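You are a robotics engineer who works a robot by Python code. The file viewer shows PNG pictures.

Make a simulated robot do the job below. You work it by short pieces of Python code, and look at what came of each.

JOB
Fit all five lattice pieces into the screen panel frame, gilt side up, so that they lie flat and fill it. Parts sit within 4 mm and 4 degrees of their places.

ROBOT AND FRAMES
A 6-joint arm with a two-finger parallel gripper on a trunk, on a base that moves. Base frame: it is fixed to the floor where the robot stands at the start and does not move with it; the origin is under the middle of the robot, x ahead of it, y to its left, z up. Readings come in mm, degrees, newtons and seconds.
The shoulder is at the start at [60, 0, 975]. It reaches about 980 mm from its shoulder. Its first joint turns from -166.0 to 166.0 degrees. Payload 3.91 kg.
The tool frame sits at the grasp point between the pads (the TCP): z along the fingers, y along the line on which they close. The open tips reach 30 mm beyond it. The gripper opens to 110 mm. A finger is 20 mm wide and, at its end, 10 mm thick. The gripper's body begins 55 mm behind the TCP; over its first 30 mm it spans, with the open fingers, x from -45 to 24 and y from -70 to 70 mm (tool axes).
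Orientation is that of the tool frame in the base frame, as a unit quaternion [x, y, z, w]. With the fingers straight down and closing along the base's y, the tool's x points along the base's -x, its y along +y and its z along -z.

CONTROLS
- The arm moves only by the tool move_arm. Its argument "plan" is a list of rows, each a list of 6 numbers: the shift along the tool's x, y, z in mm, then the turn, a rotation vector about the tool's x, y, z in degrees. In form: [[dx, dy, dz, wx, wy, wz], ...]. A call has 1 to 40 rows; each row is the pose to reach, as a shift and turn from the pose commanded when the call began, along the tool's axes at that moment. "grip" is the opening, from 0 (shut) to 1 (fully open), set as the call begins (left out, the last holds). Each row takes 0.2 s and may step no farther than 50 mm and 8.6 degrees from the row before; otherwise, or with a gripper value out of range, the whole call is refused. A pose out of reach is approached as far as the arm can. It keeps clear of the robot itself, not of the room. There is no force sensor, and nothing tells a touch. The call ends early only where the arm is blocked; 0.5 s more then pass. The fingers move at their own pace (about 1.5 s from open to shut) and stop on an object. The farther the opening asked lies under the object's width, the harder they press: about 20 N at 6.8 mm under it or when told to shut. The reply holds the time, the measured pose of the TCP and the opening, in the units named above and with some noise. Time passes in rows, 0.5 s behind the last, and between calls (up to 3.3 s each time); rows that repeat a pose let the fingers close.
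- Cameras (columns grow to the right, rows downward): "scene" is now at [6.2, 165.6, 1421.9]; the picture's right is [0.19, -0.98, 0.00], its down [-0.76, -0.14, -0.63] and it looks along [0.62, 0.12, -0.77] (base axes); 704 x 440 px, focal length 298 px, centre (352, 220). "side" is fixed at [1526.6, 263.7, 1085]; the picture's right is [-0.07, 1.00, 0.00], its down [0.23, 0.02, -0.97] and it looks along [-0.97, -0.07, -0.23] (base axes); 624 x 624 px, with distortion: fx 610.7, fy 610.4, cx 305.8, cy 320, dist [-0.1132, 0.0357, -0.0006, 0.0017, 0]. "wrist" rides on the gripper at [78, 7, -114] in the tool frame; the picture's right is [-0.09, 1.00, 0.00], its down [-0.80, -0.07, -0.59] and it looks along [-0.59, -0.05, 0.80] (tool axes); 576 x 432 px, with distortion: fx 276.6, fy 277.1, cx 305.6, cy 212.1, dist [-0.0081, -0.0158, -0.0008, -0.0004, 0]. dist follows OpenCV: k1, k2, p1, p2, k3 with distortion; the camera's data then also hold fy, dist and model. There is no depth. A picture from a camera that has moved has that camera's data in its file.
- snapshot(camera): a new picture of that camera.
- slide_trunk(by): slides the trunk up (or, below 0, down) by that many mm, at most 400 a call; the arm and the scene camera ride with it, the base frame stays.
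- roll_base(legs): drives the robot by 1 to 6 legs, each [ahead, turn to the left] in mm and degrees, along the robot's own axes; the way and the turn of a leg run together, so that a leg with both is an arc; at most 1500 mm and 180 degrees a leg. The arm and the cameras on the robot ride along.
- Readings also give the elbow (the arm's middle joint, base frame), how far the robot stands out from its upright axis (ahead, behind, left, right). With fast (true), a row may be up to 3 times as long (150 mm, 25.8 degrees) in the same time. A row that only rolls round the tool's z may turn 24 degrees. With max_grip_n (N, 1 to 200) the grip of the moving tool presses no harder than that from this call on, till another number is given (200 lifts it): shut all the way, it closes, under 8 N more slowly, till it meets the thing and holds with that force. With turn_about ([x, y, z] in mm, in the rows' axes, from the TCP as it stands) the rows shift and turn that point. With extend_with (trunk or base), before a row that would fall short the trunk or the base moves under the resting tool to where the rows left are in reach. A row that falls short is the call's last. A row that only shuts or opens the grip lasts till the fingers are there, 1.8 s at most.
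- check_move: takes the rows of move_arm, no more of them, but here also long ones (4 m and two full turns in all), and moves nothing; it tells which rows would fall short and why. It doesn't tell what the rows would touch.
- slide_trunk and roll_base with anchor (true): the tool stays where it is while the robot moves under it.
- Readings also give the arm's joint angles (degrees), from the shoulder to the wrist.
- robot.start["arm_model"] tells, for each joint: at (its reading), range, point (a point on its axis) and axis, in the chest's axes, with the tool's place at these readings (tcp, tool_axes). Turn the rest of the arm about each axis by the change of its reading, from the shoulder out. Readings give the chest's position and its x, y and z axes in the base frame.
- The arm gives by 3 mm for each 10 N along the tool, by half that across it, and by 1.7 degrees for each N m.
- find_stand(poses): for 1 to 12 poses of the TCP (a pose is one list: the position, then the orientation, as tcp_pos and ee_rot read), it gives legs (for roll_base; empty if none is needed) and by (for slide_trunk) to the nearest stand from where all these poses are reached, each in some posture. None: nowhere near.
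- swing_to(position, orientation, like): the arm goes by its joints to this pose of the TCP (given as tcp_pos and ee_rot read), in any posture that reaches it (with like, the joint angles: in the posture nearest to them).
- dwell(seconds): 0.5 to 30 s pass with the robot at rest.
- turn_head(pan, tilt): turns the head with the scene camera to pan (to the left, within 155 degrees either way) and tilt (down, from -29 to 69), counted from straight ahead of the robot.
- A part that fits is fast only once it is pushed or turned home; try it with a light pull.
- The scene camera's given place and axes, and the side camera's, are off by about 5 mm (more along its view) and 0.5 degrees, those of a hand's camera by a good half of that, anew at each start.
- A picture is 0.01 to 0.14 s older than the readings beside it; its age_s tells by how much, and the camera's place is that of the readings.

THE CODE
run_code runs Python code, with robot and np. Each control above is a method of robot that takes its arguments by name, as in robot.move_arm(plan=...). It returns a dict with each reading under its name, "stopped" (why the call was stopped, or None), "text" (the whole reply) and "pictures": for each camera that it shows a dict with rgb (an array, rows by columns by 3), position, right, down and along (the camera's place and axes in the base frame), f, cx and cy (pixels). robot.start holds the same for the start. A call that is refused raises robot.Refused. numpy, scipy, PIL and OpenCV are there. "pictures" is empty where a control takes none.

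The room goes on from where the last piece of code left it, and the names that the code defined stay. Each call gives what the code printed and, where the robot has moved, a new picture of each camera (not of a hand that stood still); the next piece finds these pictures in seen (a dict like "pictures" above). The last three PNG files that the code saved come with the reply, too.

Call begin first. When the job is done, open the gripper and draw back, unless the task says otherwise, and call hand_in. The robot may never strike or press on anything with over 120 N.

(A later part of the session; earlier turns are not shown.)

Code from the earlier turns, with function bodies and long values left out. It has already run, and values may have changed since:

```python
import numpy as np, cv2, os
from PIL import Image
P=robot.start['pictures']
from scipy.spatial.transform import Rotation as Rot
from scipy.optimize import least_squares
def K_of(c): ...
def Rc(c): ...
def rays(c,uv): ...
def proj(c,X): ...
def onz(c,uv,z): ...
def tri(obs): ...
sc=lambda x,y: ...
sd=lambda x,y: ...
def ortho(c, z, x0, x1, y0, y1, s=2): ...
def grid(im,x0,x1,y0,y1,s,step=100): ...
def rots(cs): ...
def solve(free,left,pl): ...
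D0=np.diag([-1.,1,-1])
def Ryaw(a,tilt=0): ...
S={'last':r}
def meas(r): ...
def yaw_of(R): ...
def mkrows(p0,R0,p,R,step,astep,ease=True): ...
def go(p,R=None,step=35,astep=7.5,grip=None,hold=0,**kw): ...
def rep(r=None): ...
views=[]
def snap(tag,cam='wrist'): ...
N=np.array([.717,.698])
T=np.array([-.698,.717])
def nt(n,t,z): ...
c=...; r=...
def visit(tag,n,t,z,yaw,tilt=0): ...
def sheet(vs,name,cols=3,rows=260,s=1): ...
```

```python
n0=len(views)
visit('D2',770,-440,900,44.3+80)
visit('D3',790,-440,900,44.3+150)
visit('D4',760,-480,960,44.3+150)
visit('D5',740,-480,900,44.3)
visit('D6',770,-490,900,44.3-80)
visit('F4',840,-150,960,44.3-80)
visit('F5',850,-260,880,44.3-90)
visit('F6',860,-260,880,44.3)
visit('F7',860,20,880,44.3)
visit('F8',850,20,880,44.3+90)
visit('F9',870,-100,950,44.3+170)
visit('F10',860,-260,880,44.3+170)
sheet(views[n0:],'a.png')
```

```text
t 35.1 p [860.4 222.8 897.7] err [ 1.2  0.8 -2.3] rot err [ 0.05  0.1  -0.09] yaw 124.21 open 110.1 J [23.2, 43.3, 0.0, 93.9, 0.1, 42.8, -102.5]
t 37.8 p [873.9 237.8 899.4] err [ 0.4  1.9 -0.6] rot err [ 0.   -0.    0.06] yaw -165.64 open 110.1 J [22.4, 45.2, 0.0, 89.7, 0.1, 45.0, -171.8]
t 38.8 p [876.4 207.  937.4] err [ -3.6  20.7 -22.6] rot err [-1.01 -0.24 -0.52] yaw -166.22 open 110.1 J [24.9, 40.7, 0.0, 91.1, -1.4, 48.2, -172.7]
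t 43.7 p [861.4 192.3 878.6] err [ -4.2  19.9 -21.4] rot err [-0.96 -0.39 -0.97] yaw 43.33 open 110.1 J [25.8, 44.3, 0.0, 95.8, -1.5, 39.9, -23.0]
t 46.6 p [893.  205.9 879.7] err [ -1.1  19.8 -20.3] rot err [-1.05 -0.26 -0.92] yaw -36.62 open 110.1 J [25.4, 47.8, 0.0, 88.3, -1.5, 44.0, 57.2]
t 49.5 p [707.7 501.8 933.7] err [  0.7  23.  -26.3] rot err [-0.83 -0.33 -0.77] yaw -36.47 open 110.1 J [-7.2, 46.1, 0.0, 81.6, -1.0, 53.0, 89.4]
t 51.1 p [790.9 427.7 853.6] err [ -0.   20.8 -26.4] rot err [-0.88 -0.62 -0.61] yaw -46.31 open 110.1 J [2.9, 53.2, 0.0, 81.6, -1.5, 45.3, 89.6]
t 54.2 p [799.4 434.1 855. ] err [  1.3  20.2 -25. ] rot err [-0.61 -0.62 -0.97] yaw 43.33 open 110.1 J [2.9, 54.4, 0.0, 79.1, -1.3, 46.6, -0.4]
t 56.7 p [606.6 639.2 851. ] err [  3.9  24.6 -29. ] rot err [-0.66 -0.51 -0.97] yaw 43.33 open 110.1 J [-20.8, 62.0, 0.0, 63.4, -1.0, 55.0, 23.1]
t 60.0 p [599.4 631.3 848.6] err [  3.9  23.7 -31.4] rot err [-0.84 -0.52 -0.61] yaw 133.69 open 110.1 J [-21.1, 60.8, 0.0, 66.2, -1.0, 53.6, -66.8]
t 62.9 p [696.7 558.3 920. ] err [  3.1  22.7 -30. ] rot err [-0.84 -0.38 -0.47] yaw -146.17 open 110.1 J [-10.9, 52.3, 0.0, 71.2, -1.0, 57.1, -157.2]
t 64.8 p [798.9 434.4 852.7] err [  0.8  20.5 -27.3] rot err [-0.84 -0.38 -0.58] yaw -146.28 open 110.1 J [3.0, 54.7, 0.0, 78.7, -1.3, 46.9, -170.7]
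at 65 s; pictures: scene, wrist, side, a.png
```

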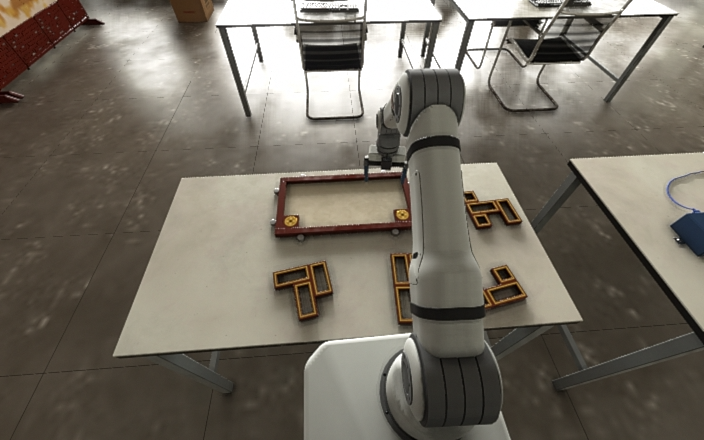

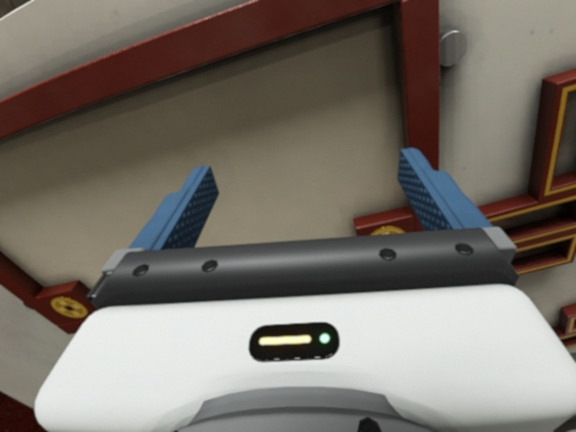

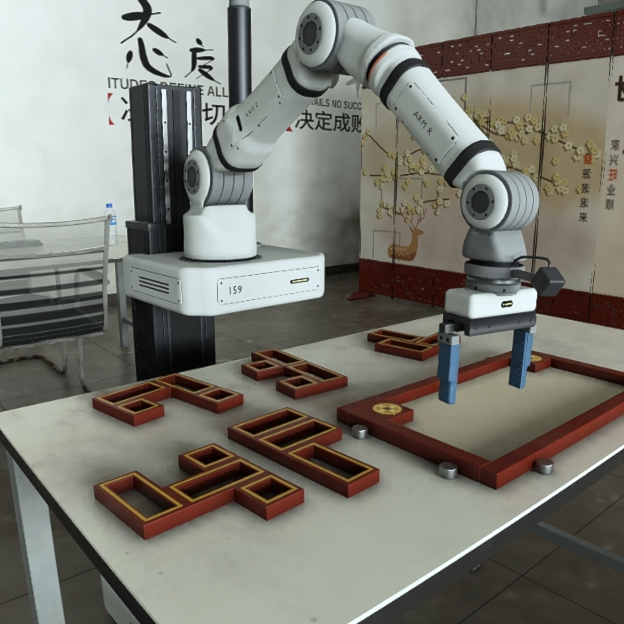

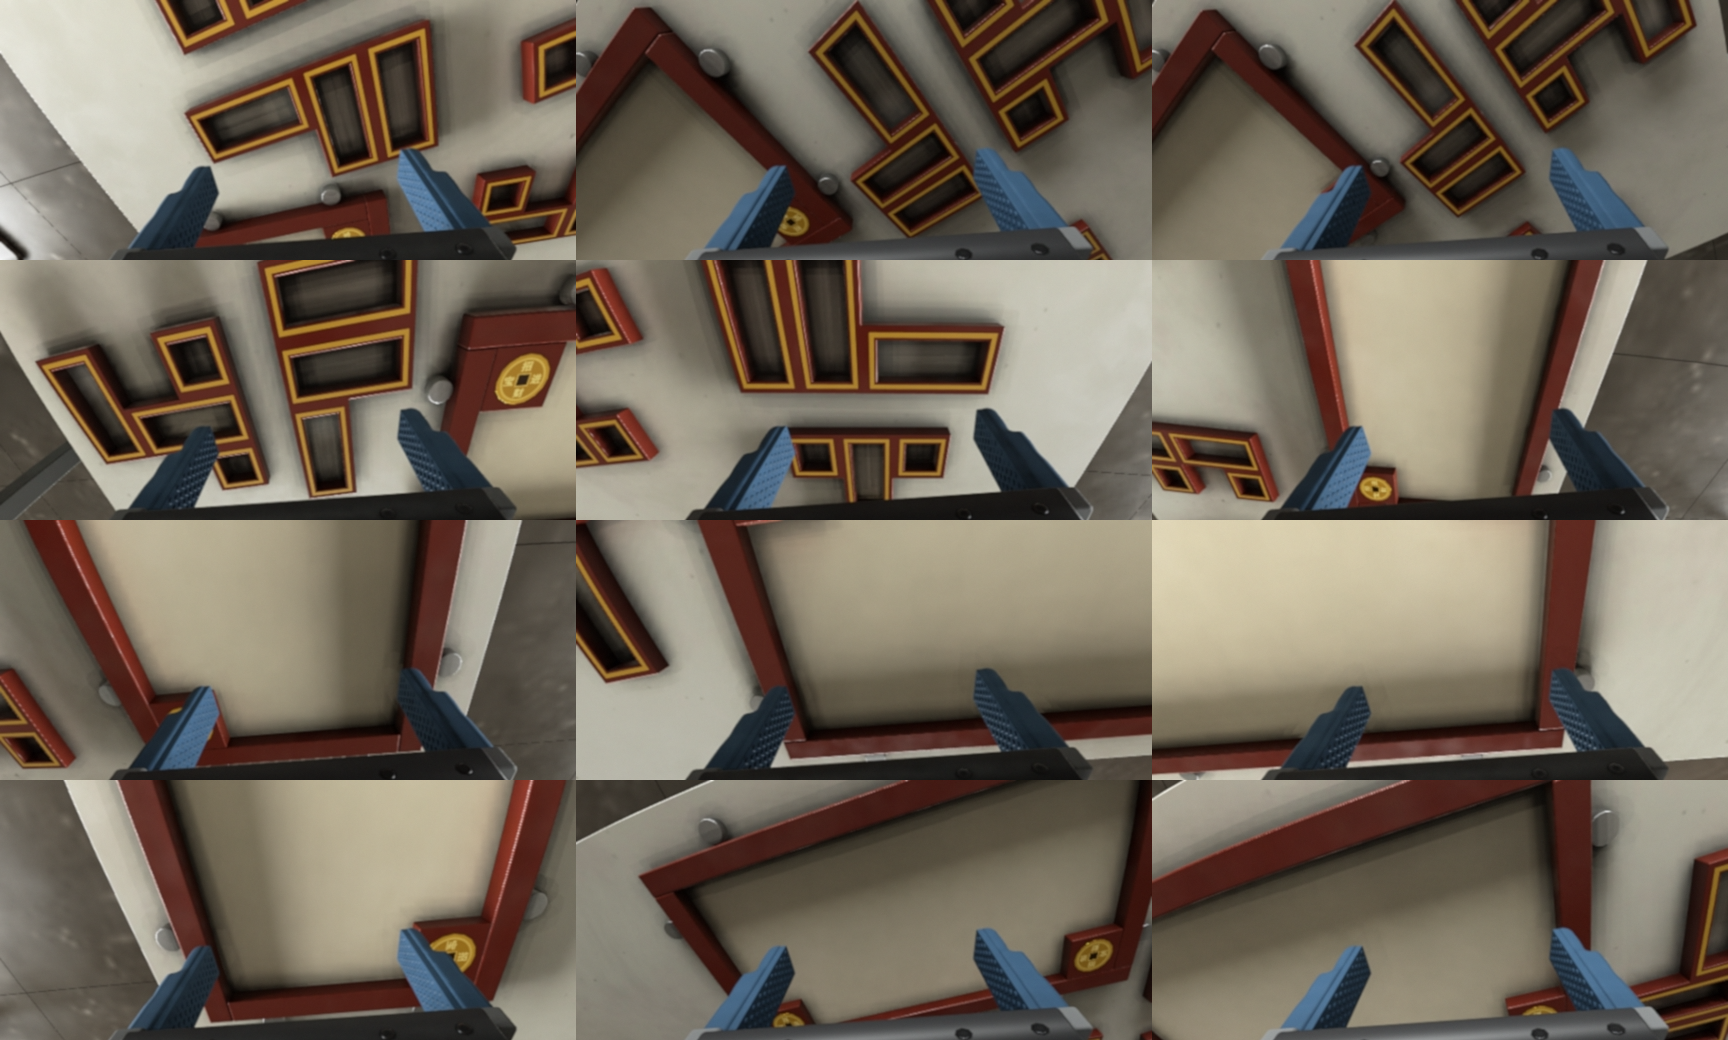

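```python
print(S['last'].keys())
_go=go
def go(p,R=None,tol=7,**kw):
    r=_go(p,R,**kw)
    pm,Rm=meas(r)
    if np.linalg.norm(pm-S['p'])>tol or np.degrees(Rot.from_matrix(Rm@S['R'].T).magnitude())>2.5:
        rep();print(r['text']);S['p'],S['R']=pm,Rm;raise RuntimeError('fell short')
    return r
S['p'],S['R']=meas(S['last'])
go(nt(800,-200,930),44.3+85,hold=2);rep()
from scipy.ndimage import map_coordinates,gaussian_filter
wins={'A':[(0,0,2,1),(0,1,1,3),(1,1,3,2)],'B':[(0,1,2,2),(2,1,4,2),(0,0,1,1),(2,0,3,1)],
'C':[(0,2,1,3),(1,2,3,3),(2,0,3,2),(1,0,2,1)],'D':[(0,0,2,1),(2,0,3,2),(3,0,4,2)],'E':[(1,0,3,1),(1,1,2,3),(0,2,1,3),(2,2,3,3)]}
def R2(a): a=np.radians(a);return np.array([[np.cos(a),-np.sin(a)],[np.sin(a),np.cos(a)]])
# samples: cell coords, inset direction, normal
def samples(k,per=5):
    C=[];I=[];Nn=[]
    for (a,b,c,d) in wins[k]:
        for (p,q,n) in [((a,b),(c,b),(0,1)),((a,d),(c,d),(0,-1)),((a,b),(a,d),(1,0)),((c,b),(c,d),(-1,0))]:
            p=np.array(p,float);q=np.array(q,float);L=np.linalg.norm(q-p)
            for s in np.arange(.26,L-.25,.12):
                C.append(p+(q-p)*s/L);Nn.append(n)
    f=np.array([1,-1.]);return np.array(C)*f,np.array(Nn)*f
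SM={k:samples(k) for k in wins}
def yel(c):
    if 'yel' not in c:
        im=c['rgb'].astype(float);c['yel']=gaussian_filter(im[...,1]-im[...,2],.5)
    return c['yel']
def gmask(c):
    if 'mask' in c: return c['mask']
    m=np.ones(c['rgb'].shape[:2],np.uint8)
    if c['rgb'].shape[1]==576:
        cv2.fillPoly(m,[np.array([(0,432),(0,300),(100,245),(125,243),(160,192),(180,180),(192,161),(214,161),(224,192),(202,244),(418,228),(393,180),(396,144),(420,144),(436,165),(452,168),(492,222),(520,228),(576,300),(576,432)])],0)
        m[:3]=0;m[:,:3]=0;m[:,-3:]=0
    c['mask']=m;return m
def inmask(c,uv):
    m=gmask(c);ok=(uv[:,0]>0)&(uv[:,0]<m.shape[1]-1)&(uv[:,1]>0)&(uv[:,1]<m.shape[0]-1)
    o=np.zeros(len(uv),bool);o[ok]=m[uv[ok,1].round().astype(int),uv[ok,0].round().astype(int)]>0;return o
def infront(c,X):
    Y=(X-c['position'])@Rc(c).T;return (Y[:,2]>0)&(np.hypot(Y[:,0],Y[:,1])<1.5*Y[:,2])
def pts(k,pose,cs,g,z,off=0):
    C,Nn=SM[k];xy=(C*cs+Nn*(g+off))@R2(pose[2]).T+pose[:2];return np.c_[xy,np.full(len(xy),z)]
B=(250,1100,-130,800)
for i,tg in enumerate(['F1','A1','B1','C1','DE','D3']):
    pass
V={v['tag']:v for v in views}
acc=np.zeros((1275,1395,3));w=np.zeros((1275,1395,1))
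for tg in ['F1','A1','B1','C1','DE','D5','D2','D3','F9']:
    c=V[tg];o=ortho(c,775,*B,s=1.5);c2=dict(c);c2['rgb']=np.dstack([gmask(c)*255]*3);m=ortho(c2,775,*B,s=1.5)[...,:1]>250
    acc+=o*m;w+=m
Image.fromarray(grid((acc/np.maximum(w,1)).astype(np.uint8),*B,1.5)).save('a.png')
```

```text
dict_keys(['stopped', 'text', 't', 'tcp_pos', 'ee_rot', 'opening', 'joint angles', 'elbow', "joints allow a turn about the tool's z of", 'trunk travel left (down, up)', 'robot x, y, heading', 'stands out', 'chest position', 'chest axes', 'head pan, tilt', 'pictures'])
t 67.7 p [714.1 416.3 933.8] err [0.9 1.3 3.8] rot err [-0.2  -0.16 -0.38] yaw 128.92 open 110.1 J [-1.2, 38.6, 0.0, 96.5, -0.3, 44.8, -82.5]
at 68 s; pictures: scene, wrist, side, a.png
```

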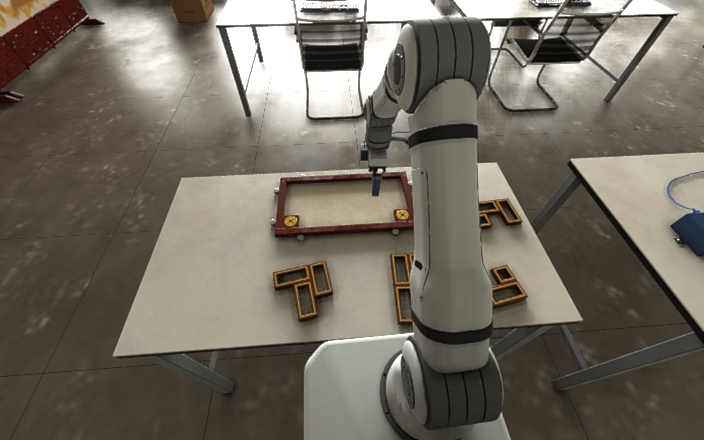

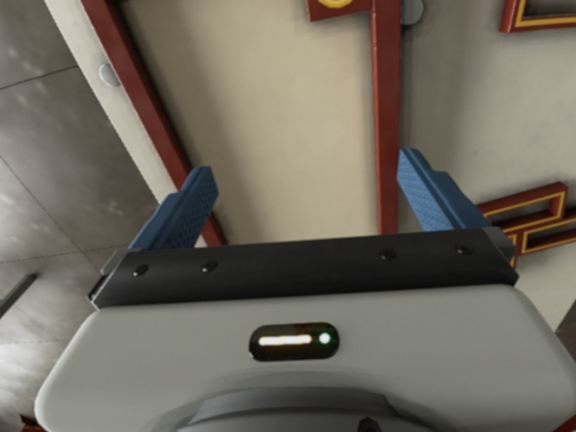

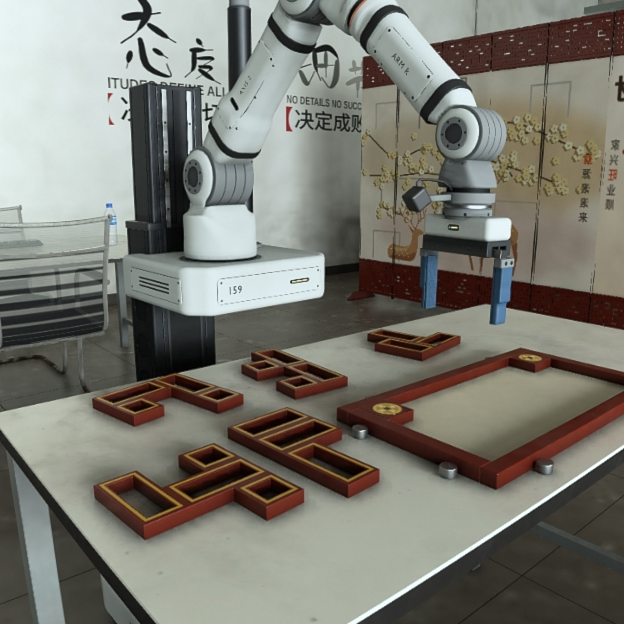

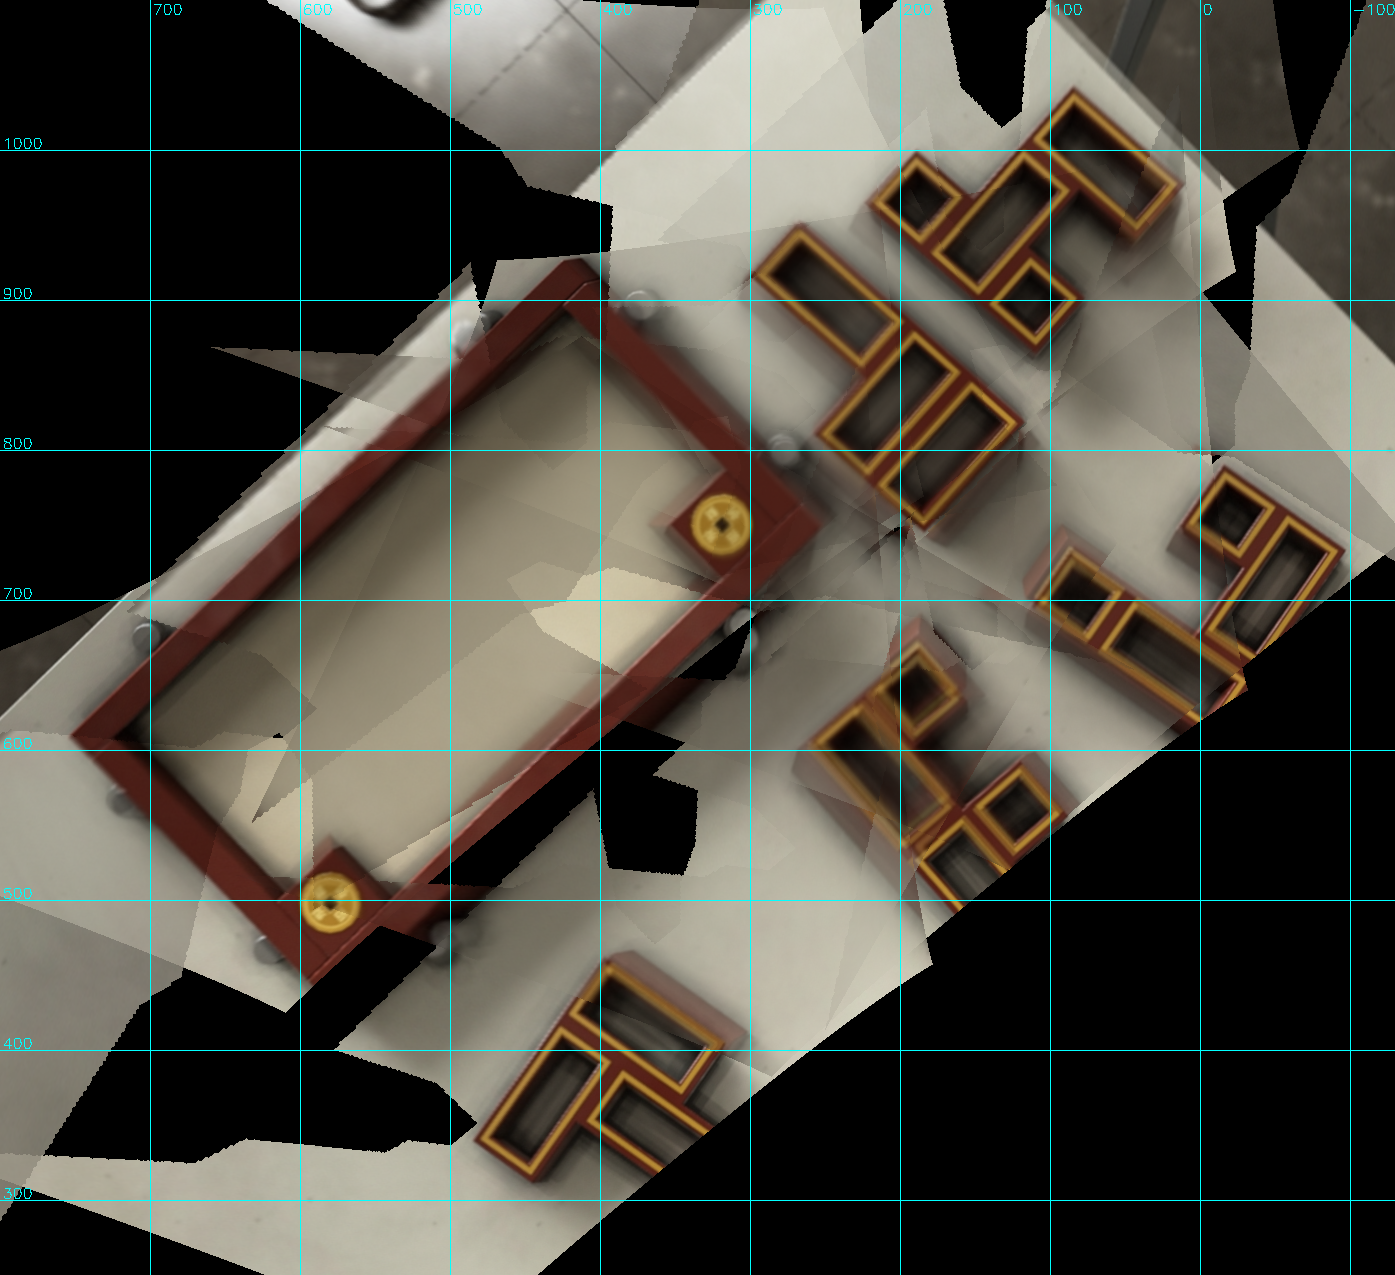

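```python
poses={'A':np.array([463,395,-126.]),'B':np.array([672,187,-138.6]),'C':np.array([820,24,-124.8]),'D':np.array([953,267,-132.8]),'E':np.array([1076,123,-131.])}
CAL=np.zeros(6)
def cor(c,cal=None,dv=None):
    cal=CAL if cal is None else cal
    R=Rc(c);o=dict(c)
    o['position']=c['position']+R.T@cal[:3]
    R=Rot.from_rotvec(cal[3:],degrees=True).as_matrix()@R
    if dv is not None:
        o['position']=o['position']+dv[:3];R=R@Rot.from_rotvec(dv[3:],degrees=True).as_matrix().T
    o['right'],o['down'],o['along']=R
    return o
def ridge(c,cc,f,rng=3.5):
    # f(off)->3D points ; returns idx, uv
    offs=np.arange(-rng-2,rng+2.01,.25)
    X0=f(0.);ok=infront(cc,X0)
    prof=[];Y=yel(c);m=ok.copy()
    for o in offs:
        uv=proj(cc,f(o));uv[~ok]=-5
        if abs(o)<=3: m&=inmask(c,uv)
        prof.append(map_coordinates(Y,[uv[:,1],uv[:,0]],order=1,mode='nearest'))
    prof=np.array(prof).T;idx=[];oo=np.zeros(len(X0))
    for i in np.where(m)[0]:
        p=prof[i];j=8+np.argmax(p[8:-8]);lo=max(p[:j].min(),p[j:].min())
        if p[j]<30 or p[j]-lo<18: continue
        h=(p[j]+lo)/2;a=j;b=j
        while a>0 and p[a]>h:a-=1
        while b<len(p)-1 and p[b]>h:b+=1
        if p[a]>h or p[b]>h: continue
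        xa=offs[a]+.25*(h-p[a])/(p[a+1]-p[a]);xb=offs[b]-.25*(h-p[b])/(p[b-1]-p[b])
        idx.append(i);oo[i]=(xa+xb)/2
    idx=np.array(idx,int)
    return idx,proj(cc,f(oo[:,None]))[idx]
G=dict(cs=50.,g=5.5,z=775.)
def gather(vs,rng,dvs=None):
    obs=[]
    for vi,c in enumerate(vs):
        cc=cor(c,dv=None if dvs is None else dvs[vi])
        for k in poses:
            idx,uv=ridge(c,cc,lambda o:pts(k,poses[k],G['cs'],G['g'],G['z'],o),rng)
            if len(idx)>25:
                dist=np.linalg.norm(pts(k,poses[k],G['cs'],G['g'],G['z'])[idx]-cc['position'],axis=1)
                kp=dist<330
                if kp.sum()>25: obs.append((vi,k,idx[kp],uv[kp]))
    return obs
def resid1(cc,k,idx,uv,pose,cs,g,z):
    X=onz(cc,uv,z)[:,:2];L=(X-pose[:2])@R2(pose[2]);C,Nn=SM[k]
    return ((L-C[idx]*cs)*Nn[idx]).sum(1)-g
def bundle(vs,obs,perview=False):
    global CAL
    ks=list(poses);x0=np.r_[CAL,G['cs'],G['g'],G['z'],np.concatenate([poses[k] for k in ks]),np.zeros(6*len(vs) if perview else 0)]
    def F(x):
        ccs=[cor(c,x[:6],x[24+6*i:30+6*i] if perview else None) for i,c in enumerate(vs)];out=[]
        for vi,k,idx,uv in obs:
            j=9+3*ks.index(k);out.append(resid1(ccs[vi],k,idx,uv,x[j:j+3],*x[6:9]))
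        out.append(x[:6]/np.array([3,3,3,.3,.3,.3])*.5)
        if perview: out.append((x[24:].reshape(-1,6)/np.array([.3,.3,.3,.05,.05,.05])).ravel()*.4)
        return np.concatenate(out)
    s=least_squares(F,x0,loss='soft_l1',f_scale=.4);x=s.x
    CAL=x[:6];G.update(cs=x[6],g=x[7],z=x[8])
    for i,k in enumerate(ks):poses[k]=x[9+3*i:12+3*i]
    print('rms',np.sqrt(np.mean(s.fun**2)),np.median(abs(s.fun)),CAL.round(2),G)
    return x
for it,rng in enumerate([4,3,2]):
    obs=gather(views,rng);x=bundle(views,obs)
print(poses)
for vi,k,idx,uv in obs:
    cc=cor(views[vi]);s=least_squares(lambda p:resid1(cc,k,idx,uv,p,G['cs'],G['g'],G['z']),poses[k],loss='soft_l1',f_scale=.3)
    ctr=np.array([75,-50.]);print(views[vi]['tag'],k,len(idx),(s.x[:2]+R2(s.x[2])@ctr-poses[k][:2]-R2(poses[k][2])@ctr).round(2),round(s.x[2]-poses[k][2],2),np.std(s.fun).round(2))
```

```text
rms 0.5085380256865755 0.17486332879939148 [ 1.43 -1.32 -0.55  0.08  0.28  0.  ] {'cs': np.float64(51.80051347355353), 'g': np.float64(6.672840814291169), 'z': np.float64(770.3939086587309)}
rms 0.5463538077091193 0.1971638919541654 [ 1.01 -2.22  0.27  0.12  0.18 -0.  ] {'cs': np.float64(51.81352384164031), 'g': np.float64(6.670562235119203), 'z': np.float64(769.1561113515728)}
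rms 0.5437079713896028 0.19801254374710453 [ 0.99 -2.06 -0.08  0.14  0.18 -0.  ] {'cs': np.float64(51.81287360562386), 'g': np.float64(6.672951294964953), 'z': np.float64(769.5451459183128)}
{'A': array([ 465.59962759,  398.17041878, -125.43005843]), 'B': array([ 673.03301612,  187.62964754, -138.904178  ]), 'C': array([ 823.17598736,   26.62749752, -124.93464367]), 'D': array([ 955.07390328,  267.9777394 , -131.83931018]), 'E': array([1082.05231051,  121.65341319, -131.29670447])}
A1 A 96 [-0. -0.] -0.0 0.08
B1 B 95 [-0.25 -0.26] 0.0 0.12
B1 C 52 [-0.28 -0.58] -0.04 0.07
C1 B 56 [0.61 0.6 ] -0.04 0.07
C1 C 102 [0.01 0.12] -0.14 0.15
DE D 72 [ 0.04 -0.25] -0.04 0.16
DE E 112 [-0.2  -0.01] -0.11 0.11
F3 D 78 [0.11 0.48] 0.01 0.17
D2 D 104 [1.19 0.86] 0.03 0.08
D3 D 100 [-0.56 -0.66] -0.05 0.17
D3 E 65 [ 0.15 -0.74] 0.01 0.17
D4 D 91 [ 0.06 -0.29] 0.04 0.06
D4 E 60 [ 0.22 -0.01] -0.04 0.06
D5 D 93 [0.01 0.01] 0.01 0.05
D5 E 96 [0.28 0.15] -0.06 0.07
D6 D 98 [-1.08  0.76] -0.04 0.06
D6 E 59 [-1.22  0.81] -0.07 0.07
F10 D 26 [0.04 1.8 ] 0.01 0.04
at 68 s; pictures: none, as the robot has not moved
```

```python
x=bundle(views,obs,True);dvs=x[24:].reshape(-1,6)
for v,d in zip(views,dvs):
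    if abs(d).max()>1e-3:print(v['tag'],d.round(2))
def lortho(c,pose,z,u0,u1,v0,v1,s=6):
    W=int((u1-u0)*s);H=int((v1-v0)*s)
    U,Vv=np.meshgrid(u0+(np.arange(W)+.5)/s,v1-(np.arange(H)+.5)/s)
    xy=np.c_[U.ravel(),Vv.ravel()]@R2(pose[2]).T+pose[:2];X=np.c_[xy,np.full(len(xy),z)]
    uv=proj(c,X);uv[~infront(c,X)]=-100
    uv=uv.reshape(H,W,2).astype(np.float32)
    return cv2.remap(c['rgb'],uv[...,0],uv[...,1],cv2.INTER_CUBIC)
ims=[]
for tg in ['D5','D6','D2']:
    i=[v['tag'] for v in views].index(tg);cc=cor(views[i],dv=dvs[i])
    im=lortho(cc,poses['D'],G['z'],-15,225,-120,15,4)
    for a in range(5):
        for b in range(3): cv2.drawMarker(im,(int((a*G['cs']+15)*4),int((15+b*G['cs'])*4)),(0,255,255),0,14)
    ims.append(im)
    print(tg,(cc['position'][:2]-poses['D'][:2])@R2(poses['D'][2]),cc['position'][2])
Image.fromarray(np.vstack(ims)).save('a.png')
```

```text
rms 0.09635853205978843 0.03266775026442659 [ 0.45 -1.13 -1.23  0.11  0.05 -0.03] {'cs': np.float64(51.960189689611454), 'g': np.float64(6.706446518847349), 'z': np.float64(770.4988188509019)}
A1 [-0.    0.   -0.12  0.    0.01  0.  ]
B1 [ 0.14  0.27 -0.25  0.02  0.   -0.02]
C1 [-0.14 -0.27 -0.44 -0.06  0.01  0.06]
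DE [ 0.07  0.02  0.91  0.03 -0.02  0.03]
F3 [ 0.01 -0.28 -0.22 -0.01  0.03 -0.02]
D2 [-0.84 -0.36 -0.04 -0.03  0.07  0.01]
D3 [ 0.11  0.41 -0.9   0.11 -0.01 -0.03]
D4 [ 0.1   0.49  0.45  0.04 -0.01 -0.04]
D5 [-0.2   0.15  0.31 -0.01  0.   -0.01]
D6 [ 0.65 -0.16  0.28 -0.03 -0.08  0.06]
F10 [-0.1  -0.08  0.11 -0.02  0.01 -0.01]
D5 [196.67320545 -34.4374413 ] 993.1335378965254
D6 [ 87.00693604 -88.33743625] 991.3739918482205
D2 [124.46923095  34.65888946] 1011.5716361538932
at 68 s; pictures: a.png
```

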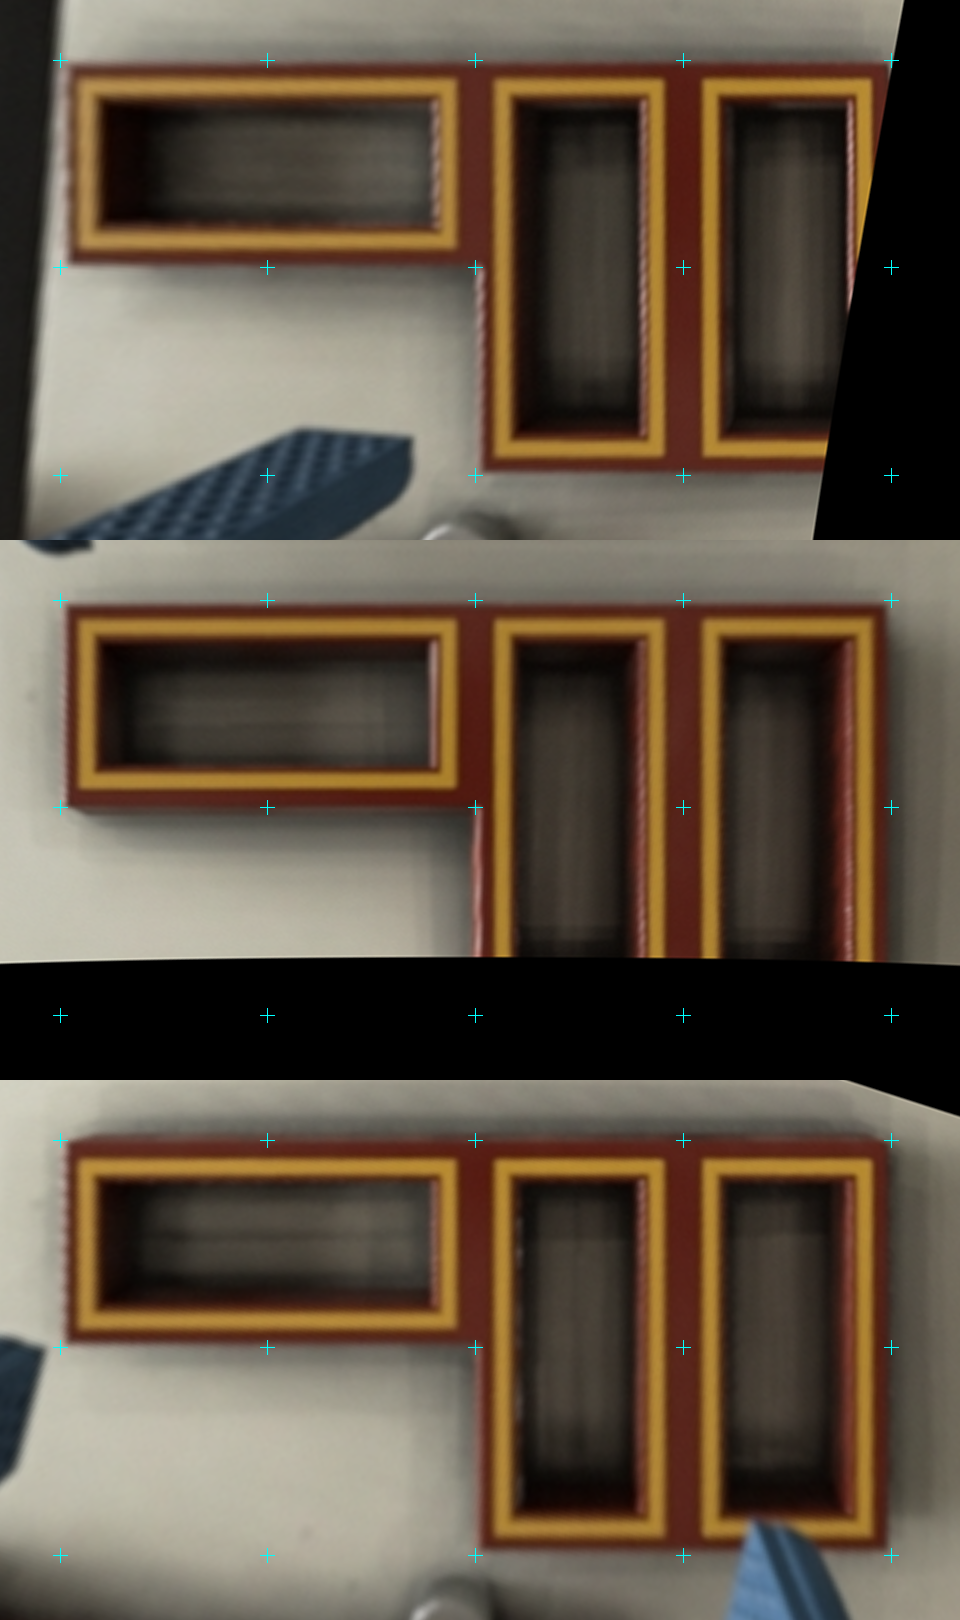

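```python
def rosette(c,cc,X0):
    X0=np.array(X0,float)
    if not infront(cc,X0[None])[0]: return None
    a=np.linspace(0,2*np.pi,40,endpoint=False);dirs=np.c_[np.cos(a),np.sin(a),0*a]
    if not inmask(c,proj(cc,X0+dirs*23)).all(): return None
    for it in range(3):
        rr=np.arange(14,26,.25);Y=yel(c)
        pr=np.array([map_coordinates(Y,proj(cc,X0+dirs*q).T[::-1],order=1) for q in rr]).T
        E=[]
        for d,p in zip(dirs,pr):
            h=(p[:12].mean()+p[-6:].mean())/2;j=np.where(p>h)[0][-1]
            if j<len(p)-1:E.append(X0+d*(rr[j]+.25*(p[j]-h)/(p[j]-p[j+1])))
        E=np.array(E);s=least_squares(lambda q:np.hypot(E[:,0]-q[0],E[:,1]-q[1])-q[2],[X0[0],X0[1],20],loss='soft_l1',f_scale=.3)
        X0[:2]=s.x[:2]
    return proj(cc,X0)[0],X0,s.x[2]
ros={}
for nm,X0 in [('R',(750,319,775)),('L',(498,580,775))]:
    ob=[]
    for c in views:
        cc=cor(c);o=rosette(c,cc,X0)
        if o: ob.append((cc,o[0]));print(nm,c['tag'],o[1].round(1),round(o[2],2))
    X,e=tri(ob);print(X,e);ros[nm]=X
d=ros['R']-ros['L'];print(np.linalg.norm(d),np.linalg.norm(d)/7,np.degrees(np.arctan2(d[1],d[0])))
# heights from the side camera
def height(top,bot,z):
    X=onz(P['side'],sd(*top),z)[0];dd=rays(P['side'],sd(*bot))[0];c0=P['side']['position']
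    t=np.linalg.norm(X[:2]-c0[:2])/np.linalg.norm(dd[:2]);return z-(c0[2]+t*dd[2])
print(height((252,705),(257,749),772),height((620,652),(622,690),772),height((865,587),(865,624),772),'frame',height((1312,552),(1310,598),777),'block',height((1425,222),(1425,246),777))
```

```text
R F1 [750.8 318.2 775. ] 20.33
R F3 [748.6 319.4 775. ] 20.06
R D5 [749.  318.4 775. ] 20.11
R F9 [749.9 319.1 775. ] 20.19
[749.46392511 318.82441332 775.18830463] [array([ 0.9, -0.6]), array([-1.3,  0.4]), array([-0.2,  0.9]), array([-0.1,  0.5])]
L F1 [497.3 579.6 775. ] 20.2
L F2 [497.7 582.5 775. ] 20.24
[497.09071199 582.09458716 772.47113853] [array([0.2, 1.4]), array([-0.4, -1.7])]
364.7064657066568 52.100923672379544 -46.21063695538626
15.756867311949918 14.076300614718548 14.408613845693935 frame 18.132100692045924 block 14.031946883618275
at 68 s; pictures: none, as the robot has not moved
```

```python
th=-46.2;FP=np.r_[(ros['R'][:2]+ros['L'][:2])/2-R2(th)@np.array([208,-182]),th]
ims=[]
for tg in ['F1','F9','F2','F3']:
    cc=cor(V[tg]);s=2
    im=lortho(cc,FP,774.7,-35,451,-243,35,s)
    for a in range(9):
        for b in range(5): cv2.drawMarker(im,(int((a*52+35)*s),int((35+b*52)*s)),(0,255,255),0,10)
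    ims.append(im);print(tg,(cc['position'][:2]-FP[:2])@R2(FP[2]),cc['position'][2])
sheet(ims,'a.png',2)
```

```text
F1 [ 206.78304115 -224.66548475] 1092.7132149096133
F9 [200.78043849  22.33009833] 1035.1233374190522
F2 [  76.1179486  -233.20108591] 1004.7173620360688
F3 [ 377.52882534 -231.84039427] 1002.7150433718571
at 68 s; pictures: a.png
```

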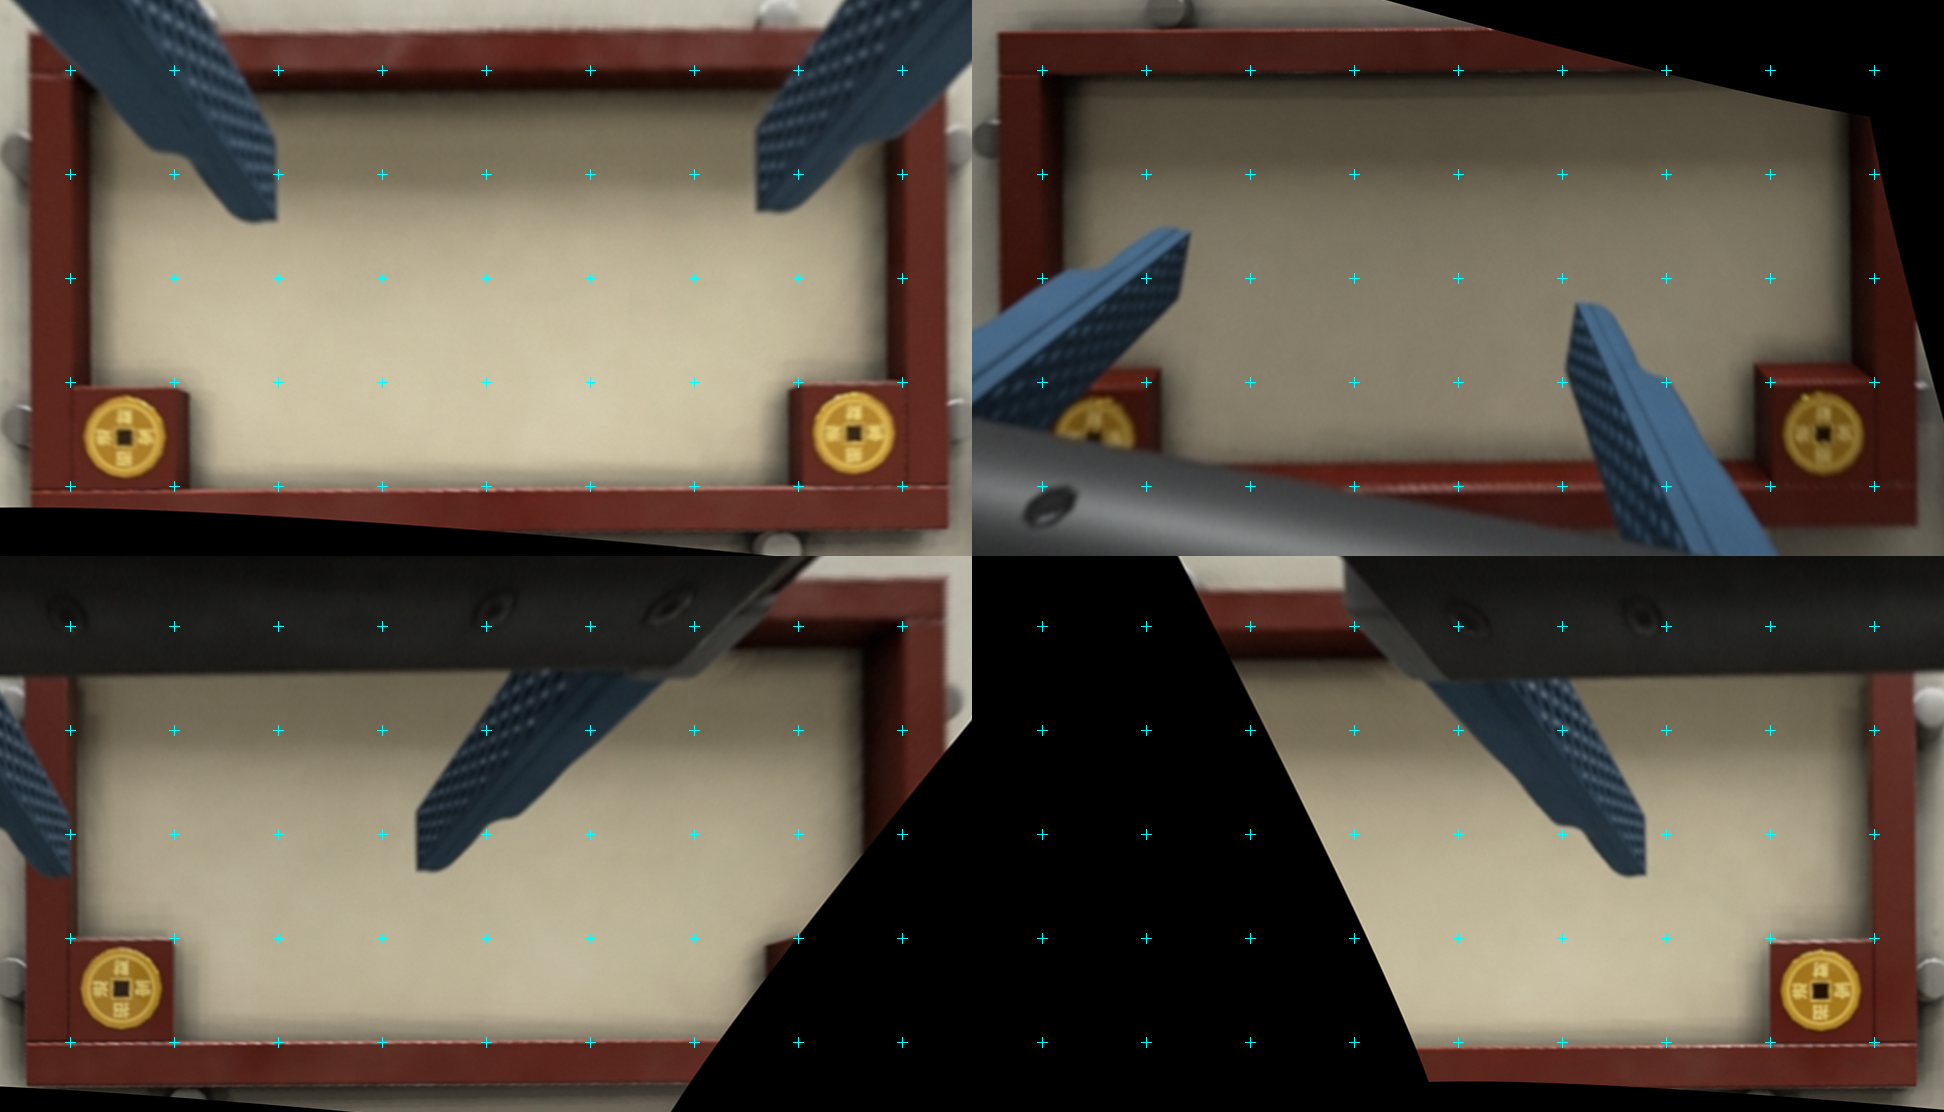

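```python
# frame edge samples: base point, normal (towards non-red), kind 0 inner,1 block,2 outer
ed=[((0,-8),(0,-148),(1,0),0),((416,-8),(416,-148),(-1,0),0),((8,0),(408,0),(0,-1),0),((60,-208),(356,-208),(0,1),0),
    ((52,-162),(52,-200),(1,0),1),((8,-156),(46,-156),(0,1),1),((364,-162),(364,-200),(-1,0),1),((370,-156),(408,-156),(0,1),1),
    ((0,10),(0,-218),(-1,0),2),((416,10),(416,-218),(1,0),2),((-10,0),(426,0),(0,1),2),((-10,-208),(426,-208),(0,-1),2)]
FB=[];FN=[];FK=[];FE=[]
for ei,(p,q,n,kd) in enumerate(ed):
    p=np.array(p,float);q=np.array(q,float);L=np.linalg.norm(q-p)
    for s in np.arange(0,L+.1,5):FB.append(p+(q-p)*s/L);FN.append(n);FK.append(kd);FE.append(ei)
FB,FN,FK,FE=map(np.array,(FB,FN,FK,FE));FN=FN.astype(float)
FG=np.array([0,0,21.,774.7,760.3,756.3])  # offsets along normal (inner, block, outer), ztop, zfloor, ztable
def fz(cc,fp,fg):
    cl=(cc['position'][:2]-fp[:2])@R2(fp[2]);vis=((cl-FB-FN*fg[FK][:,None])*FN).sum(1)>0
    return vis,np.where(vis,np.where(FK==2,fg[5],fg[4]),fg[3])
def fpts(cc,fp,fg,off=0.):
    vis,z=fz(cc,fp,fg);xy=(FB+FN*(fg[FK][:,None]+off))@R2(fp[2]).T+fp[:2];return np.c_[xy,z]
def chan(c):
    if 'G' not in c:
        im=c['rgb'].astype(float);c['G']=gaussian_filter(im[...,1],.5);c['red']=gaussian_filter((im[...,0]-im[...,1])/(im[...,0]+im[...,1]+10),.5)
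    return c['G'],c['red']
def edges(c,cc,f,rng=3.,use='G'):
    st=.2;offs=np.arange(-rng-3,rng+3.01,st);Gc,Rd=chan(c)
    X0=f(0.);m=infront(cc,X0)&(np.linalg.norm(X0-cc['position'],axis=1)<420);ok=m.copy();pg=[];pr=[]
    for o in offs:
        uv=proj(cc,f(o));uv[~ok]=-5;m&=inmask(c,uv)
        pg.append(map_coordinates(Gc,uv.T[::-1],order=1,mode='nearest'));pr.append(map_coordinates(Rd,uv.T[::-1],order=1,mode='nearest'))
    pg=np.array(pg).T;pr=np.array(pr).T;idx=[];oo=np.zeros(len(X0))
    for i in np.where(m)[0]:
        if pr[i,:8].mean()<.2 or pr[i,-5:].mean()>.12: continue
        g=np.gradient(gaussian_filter(pg[i] if use=='G' else -pr[i]*200,2));j=15+np.argmax(g[15:-15])
        if g[j]<1.0 or j in(15,len(g)-16): continue
        a=j;b=j
        while a>0 and g[a]>.6*g[j]:a-=1
        while b<len(g)-1 and g[b]>.6*g[j]:b+=1
        w=np.clip(g[a:b+1]-.6*g[j],0,None);oo[i]=(w*offs[a:b+1]).sum()/w.sum();idx.append(i)
    idx=np.array(idx,int)
    return idx,proj(cc,f(oo[:,None]))[idx]
def fres(cc,idx,uv,fp,fg,vis):
    z=np.where(vis,np.where(FK==2,fg[5],fg[4]),fg[3])[idx]
    d=rays(cc,uv);X=cc['position']+d*((z-cc['position'][2])/d[:,2])[:,None]
    L=(X[:,:2]-fp[:2])@R2(fp[2]);return ((L-FB[idx])*FN[idx]).sum(1)-fg[FK[idx]]
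fv=[V[t] for t in ['F1','F2','F3','F4','F5','F6','F7','F8','F9','F10','D3','D4','D5']]
dv=np.zeros((len(fv),6))
for rng in (3.5,2):
    fo=[]
    for c,d in zip(fv,dv):
        cc=cor(c,dv=d);idx,uv=edges(c,cc,lambda o:fpts(cc,FP,FG,o),rng);fo.append((idx,uv,fz(cc,FP,FG)[0]))
    def F(x):
        out=[fres(cor(c,dv=x[9+6*i:15+6*i]),o[0],o[1],x[:3],x[3:9],o[2]) for i,(c,o) in enumerate(zip(fv,fo))]
        out.append((x[9:].reshape(-1,6)/np.array([.6,.6,.5,.08,.08,.15])).ravel()*.4);return np.concatenate(out)
    s=least_squares(F,np.r_[FP,FG,dv.ravel()],loss='soft_l1',f_scale=.3);FP=s.x[:3];FG=s.x[3:9];dv=s.x[9:].reshape(-1,6)
    print(FP,FG,np.median(abs(s.fun)))
for c,d,o in zip(fv,dv,fo):
    rr=fres(cor(c,dv=d),o[0],o[1],FP,FG,o[2])
    print(c['tag'],len(o[0]),d.round(2),{int(e):('b' if o[2][FE==e][0] else 't')+'%.1f'%np.median(rr[FE[o[0]]==e]) for e in set(FE[o[0]])})
```

```text
[608.82420871 724.64859508 -45.91710117] [ 4.74547021e-03 -5.73798781e-01  2.04446883e+01  7.75413129e+02
  7.58882558e+02  7.55947415e+02] 0.19939182199942196
[608.75064621 724.46901301 -45.89388648] [-2.45275118e-02 -5.45829883e-01  2.05131347e+01  7.75361856e+02
  7.58912524e+02  7.55708408e+02] 0.19317488230988422
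F1 286 [ 2.69  1.27 -0.21 -0.11  0.39 -0.01] {0: 'b-0.1', 1: 'b-0.1', 2: 'b-0.7', 3: 't-0.2', 4: 'b0.0', 5: 't0.6', 6: 'b-0.2', 7: 't0.1', 8: 't-0.2', 9: 't-0.2', 10: 't-0.3', 11: 't-0.2'}
F2 148 [ 0.31  0.06  1.96 -0.71 -0.01  0.02] {0: 'b0.4', 3: 't-0.3', 4: 'b-0.1', 5: 't0.3', 8: 't0.2', 11: 'b-0.2'}
F3 101 [ 2.19  0.37 -1.78 -0.01 -0.01 -0.03] {1: 'b0.1', 2: 'b0.0', 3: 't-0.1', 6: 't0.2', 7: 't-0.3', 9: 't0.1', 11: 'b-0.9'}
F4 129 [-1.08  0.19  0.77  0.02  0.03  0.23] {2: 'b1.1', 3: 'b0.6', 6: 'b-0.1', 7: 'b0.8', 10: 't0.1', 11: 't0.3'}
F5 117 [ 0.36 -0.14  0.38  0.08 -0.07  0.02] {1: 'b-0.1', 2: 'b1.5', 3: 'b0.3', 6: 'b0.1', 7: 'b-0.1', 10: 't0.3', 11: 't0.1'}
F6 98 [ 0.64 -1.71  0.32 -0.   -0.11 -0.06] {1: 'b0.1', 2: 'b-0.1', 10: 't-0.1', 9: 't0.1'}
F7 108 [-0.15 -1.37 -0.08 -0.05 -0.08 -0.19] {0: 'b0.2', 8: 't0.3', 2: 'b-0.1', 10: 't-0.2'}
F8 98 [-0.4  -0.16  1.    0.02 -0.07  0.01] {0: 'b-0.2', 2: 'b1.9', 3: 'b0.4', 4: 'b0.2', 10: 't-0.0', 11: 't0.2'}
F9 181 [-0.16 -0.27 -0.33 -0.12 -0.01 -0.04] {0: 'b-0.2', 1: 'b-0.1', 2: 't3.1', 3: 'b0.1', 4: 'b-0.4', 5: 'b-0.1', 6: 'b-0.2', 7: 'b-0.2', 8: 't0.0', 9: 't-0.1', 10: 'b-0.1', 11: 't-0.1'}
F10 83 [ 0.18 -0.99 -0.3  -0.02 -0.01  0.18] {1: 'b0.3', 2: 't-0.2', 6: 'b0.4', 7: 'b0.0', 9: 't0.3', 10: 't-0.0'}
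D3 91 [-0.35  1.1  -0.81  0.03 -0.02 -0.12] {1: 't-0.1', 2: 'b0.1', 6: 't0.6', 9: 'b-0.1', 10: 't0.3', 11: 't0.3'}
D4 89 [-0.35  1.01  0.02  0.09  0.04 -0.23] {1: 't-0.0', 2: 'b0.2', 9: 'b0.0', 10: 't0.3', 11: 't-0.1'}
D5 36 [-0.89  0.02 -0.15 -0.03  0.01  0.13] {1: 't-0.1', 6: 't0.2', 7: 't-2.6', 9: 'b0.0', 11: 'b-0.1'}
at 68 s; pictures: none, as the robot has not moved
```

```python
def fitpiece(c,k,pose=None,z=None,rngs=(3.5,2),freez=False,cc=None):
    cc=cc or cor(c);p=np.r_[poses[k] if pose is None else pose,G['z'] if z is None else z];n=0
    for rng in rngs:
        idx,uv=ridge(c,cc,lambda o:pts(k,p[:3],G['cs'],G['g'],p[3],o),rng)
        if len(idx)<15: return None,0,0
        if freez: s=least_squares(lambda q:resid1(cc,k,idx,uv,q[:3],G['cs'],G['g'],q[3]),p,loss='soft_l1',f_scale=.2);p=s.x
        else: s=least_squares(lambda q:resid1(cc,k,idx,uv,q,G['cs'],G['g'],p[3]),p[:3],loss='soft_l1',f_scale=.2);p[:3]=s.x
    return p,len(idx),np.std(s.fun)
def ctr(p,cl): return p[:2]+R2(p[2])@(np.array(cl)*[52,-52])
tests=[]
for nm,(dn,dt,dz,dy) in dict(tp=(0,30,0,0),tm=(0,-30,0,0),np_=(30,0,0,0),nm=(-30,0,0,0),zp=(0,0,30,0),zm=(0,0,-30,0),yp=(0,0,0,8),ym=(0,0,0,-8)).items():
    go(nt(720+dn,-440+dt,900+dz),44.3+dy,hold=1)
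    r=go(nt(720,-440,900),44.3,hold=3);c=snap('T'+nm);c['tcp']=meas(r);c['J']=r['joint angles']
    p,n,sd_=fitpiece(c,'D',freez=True);q=ctr(p,(2.3,.8))-ctr(poses['D'],(2.3,.8))
    e=meas(r)[0]-S['p']
    print(nm,'tcp err n,t,z',np.round([e[:2]@N,e[:2]@T,e[2]],1),'D seen n,t',np.round([q@N,q@T],2),'th %.2f z %.2f'%(p[2],p[3]),n,round(sd_,2),r['joint angles'])
```

```text
tp tcp err n,t,z [ 0.2 -0.6  2.4] D seen n,t [-0.23 -0.34] th -131.80 z 770.12 101 0.04 [25.4, 38.1, 0.0, 104.2, -0.2, 37.5, -24.4]
tm tcp err n,t,z [-0.2  3.9  2.1] D seen n,t [ 1.04 -0.9 ] th -131.90 z 769.77 102 0.04 [25.1, 37.9, 0.0, 104.3, -0.2, 37.6, -24.0]
np_ tcp err n,t,z [ 1.  -0.1  2.3] D seen n,t [-1.1  -0.13] th -131.84 z 770.26 102 0.05 [25.2, 38.1, 0.0, 104.1, -0.2, 37.7, -24.2]
nm tcp err n,t,z [ 2.2 -0.3  2.1] D seen n,t [-0.09 -1.22] th -131.91 z 769.77 102 0.05 [25.3, 38.1, 0.0, 104.0, -0.2, 37.8, -24.2]
zp tcp err n,t,z [ 0.8 -0.   2.4] D seen n,t [-0.12 -1.19] th -131.91 z 769.89 102 0.05 [25.3, 38.0, 0.0, 104.1, -0.2, 37.7, -24.3]
zm tcp err n,t,z [0.7 0.3 1.9] D seen n,t [-0.3   1.02] th -131.86 z 769.76 101 0.04 [25.2, 38.0, 0.0, 104.3, -0.2, 37.5, -24.2]
yp tcp err n,t,z [0.5 1.1 2.4] D seen n,t [-0.7 -0.1] th -131.76 z 771.25 102 0.04 [25.2, 38.0, 0.0, 104.1, -0.2, 37.9, -24.3]
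ym tcp err n,t,z [ 1.7 -0.5  2.5] D seen n,t [-0.68 -0.08] th -131.77 z 771.25 102 0.05 [25.2, 38.1, 0.0, 103.9, -0.3, 38.0, -24.1]
at 84 s; pictures: scene, wrist, side
```

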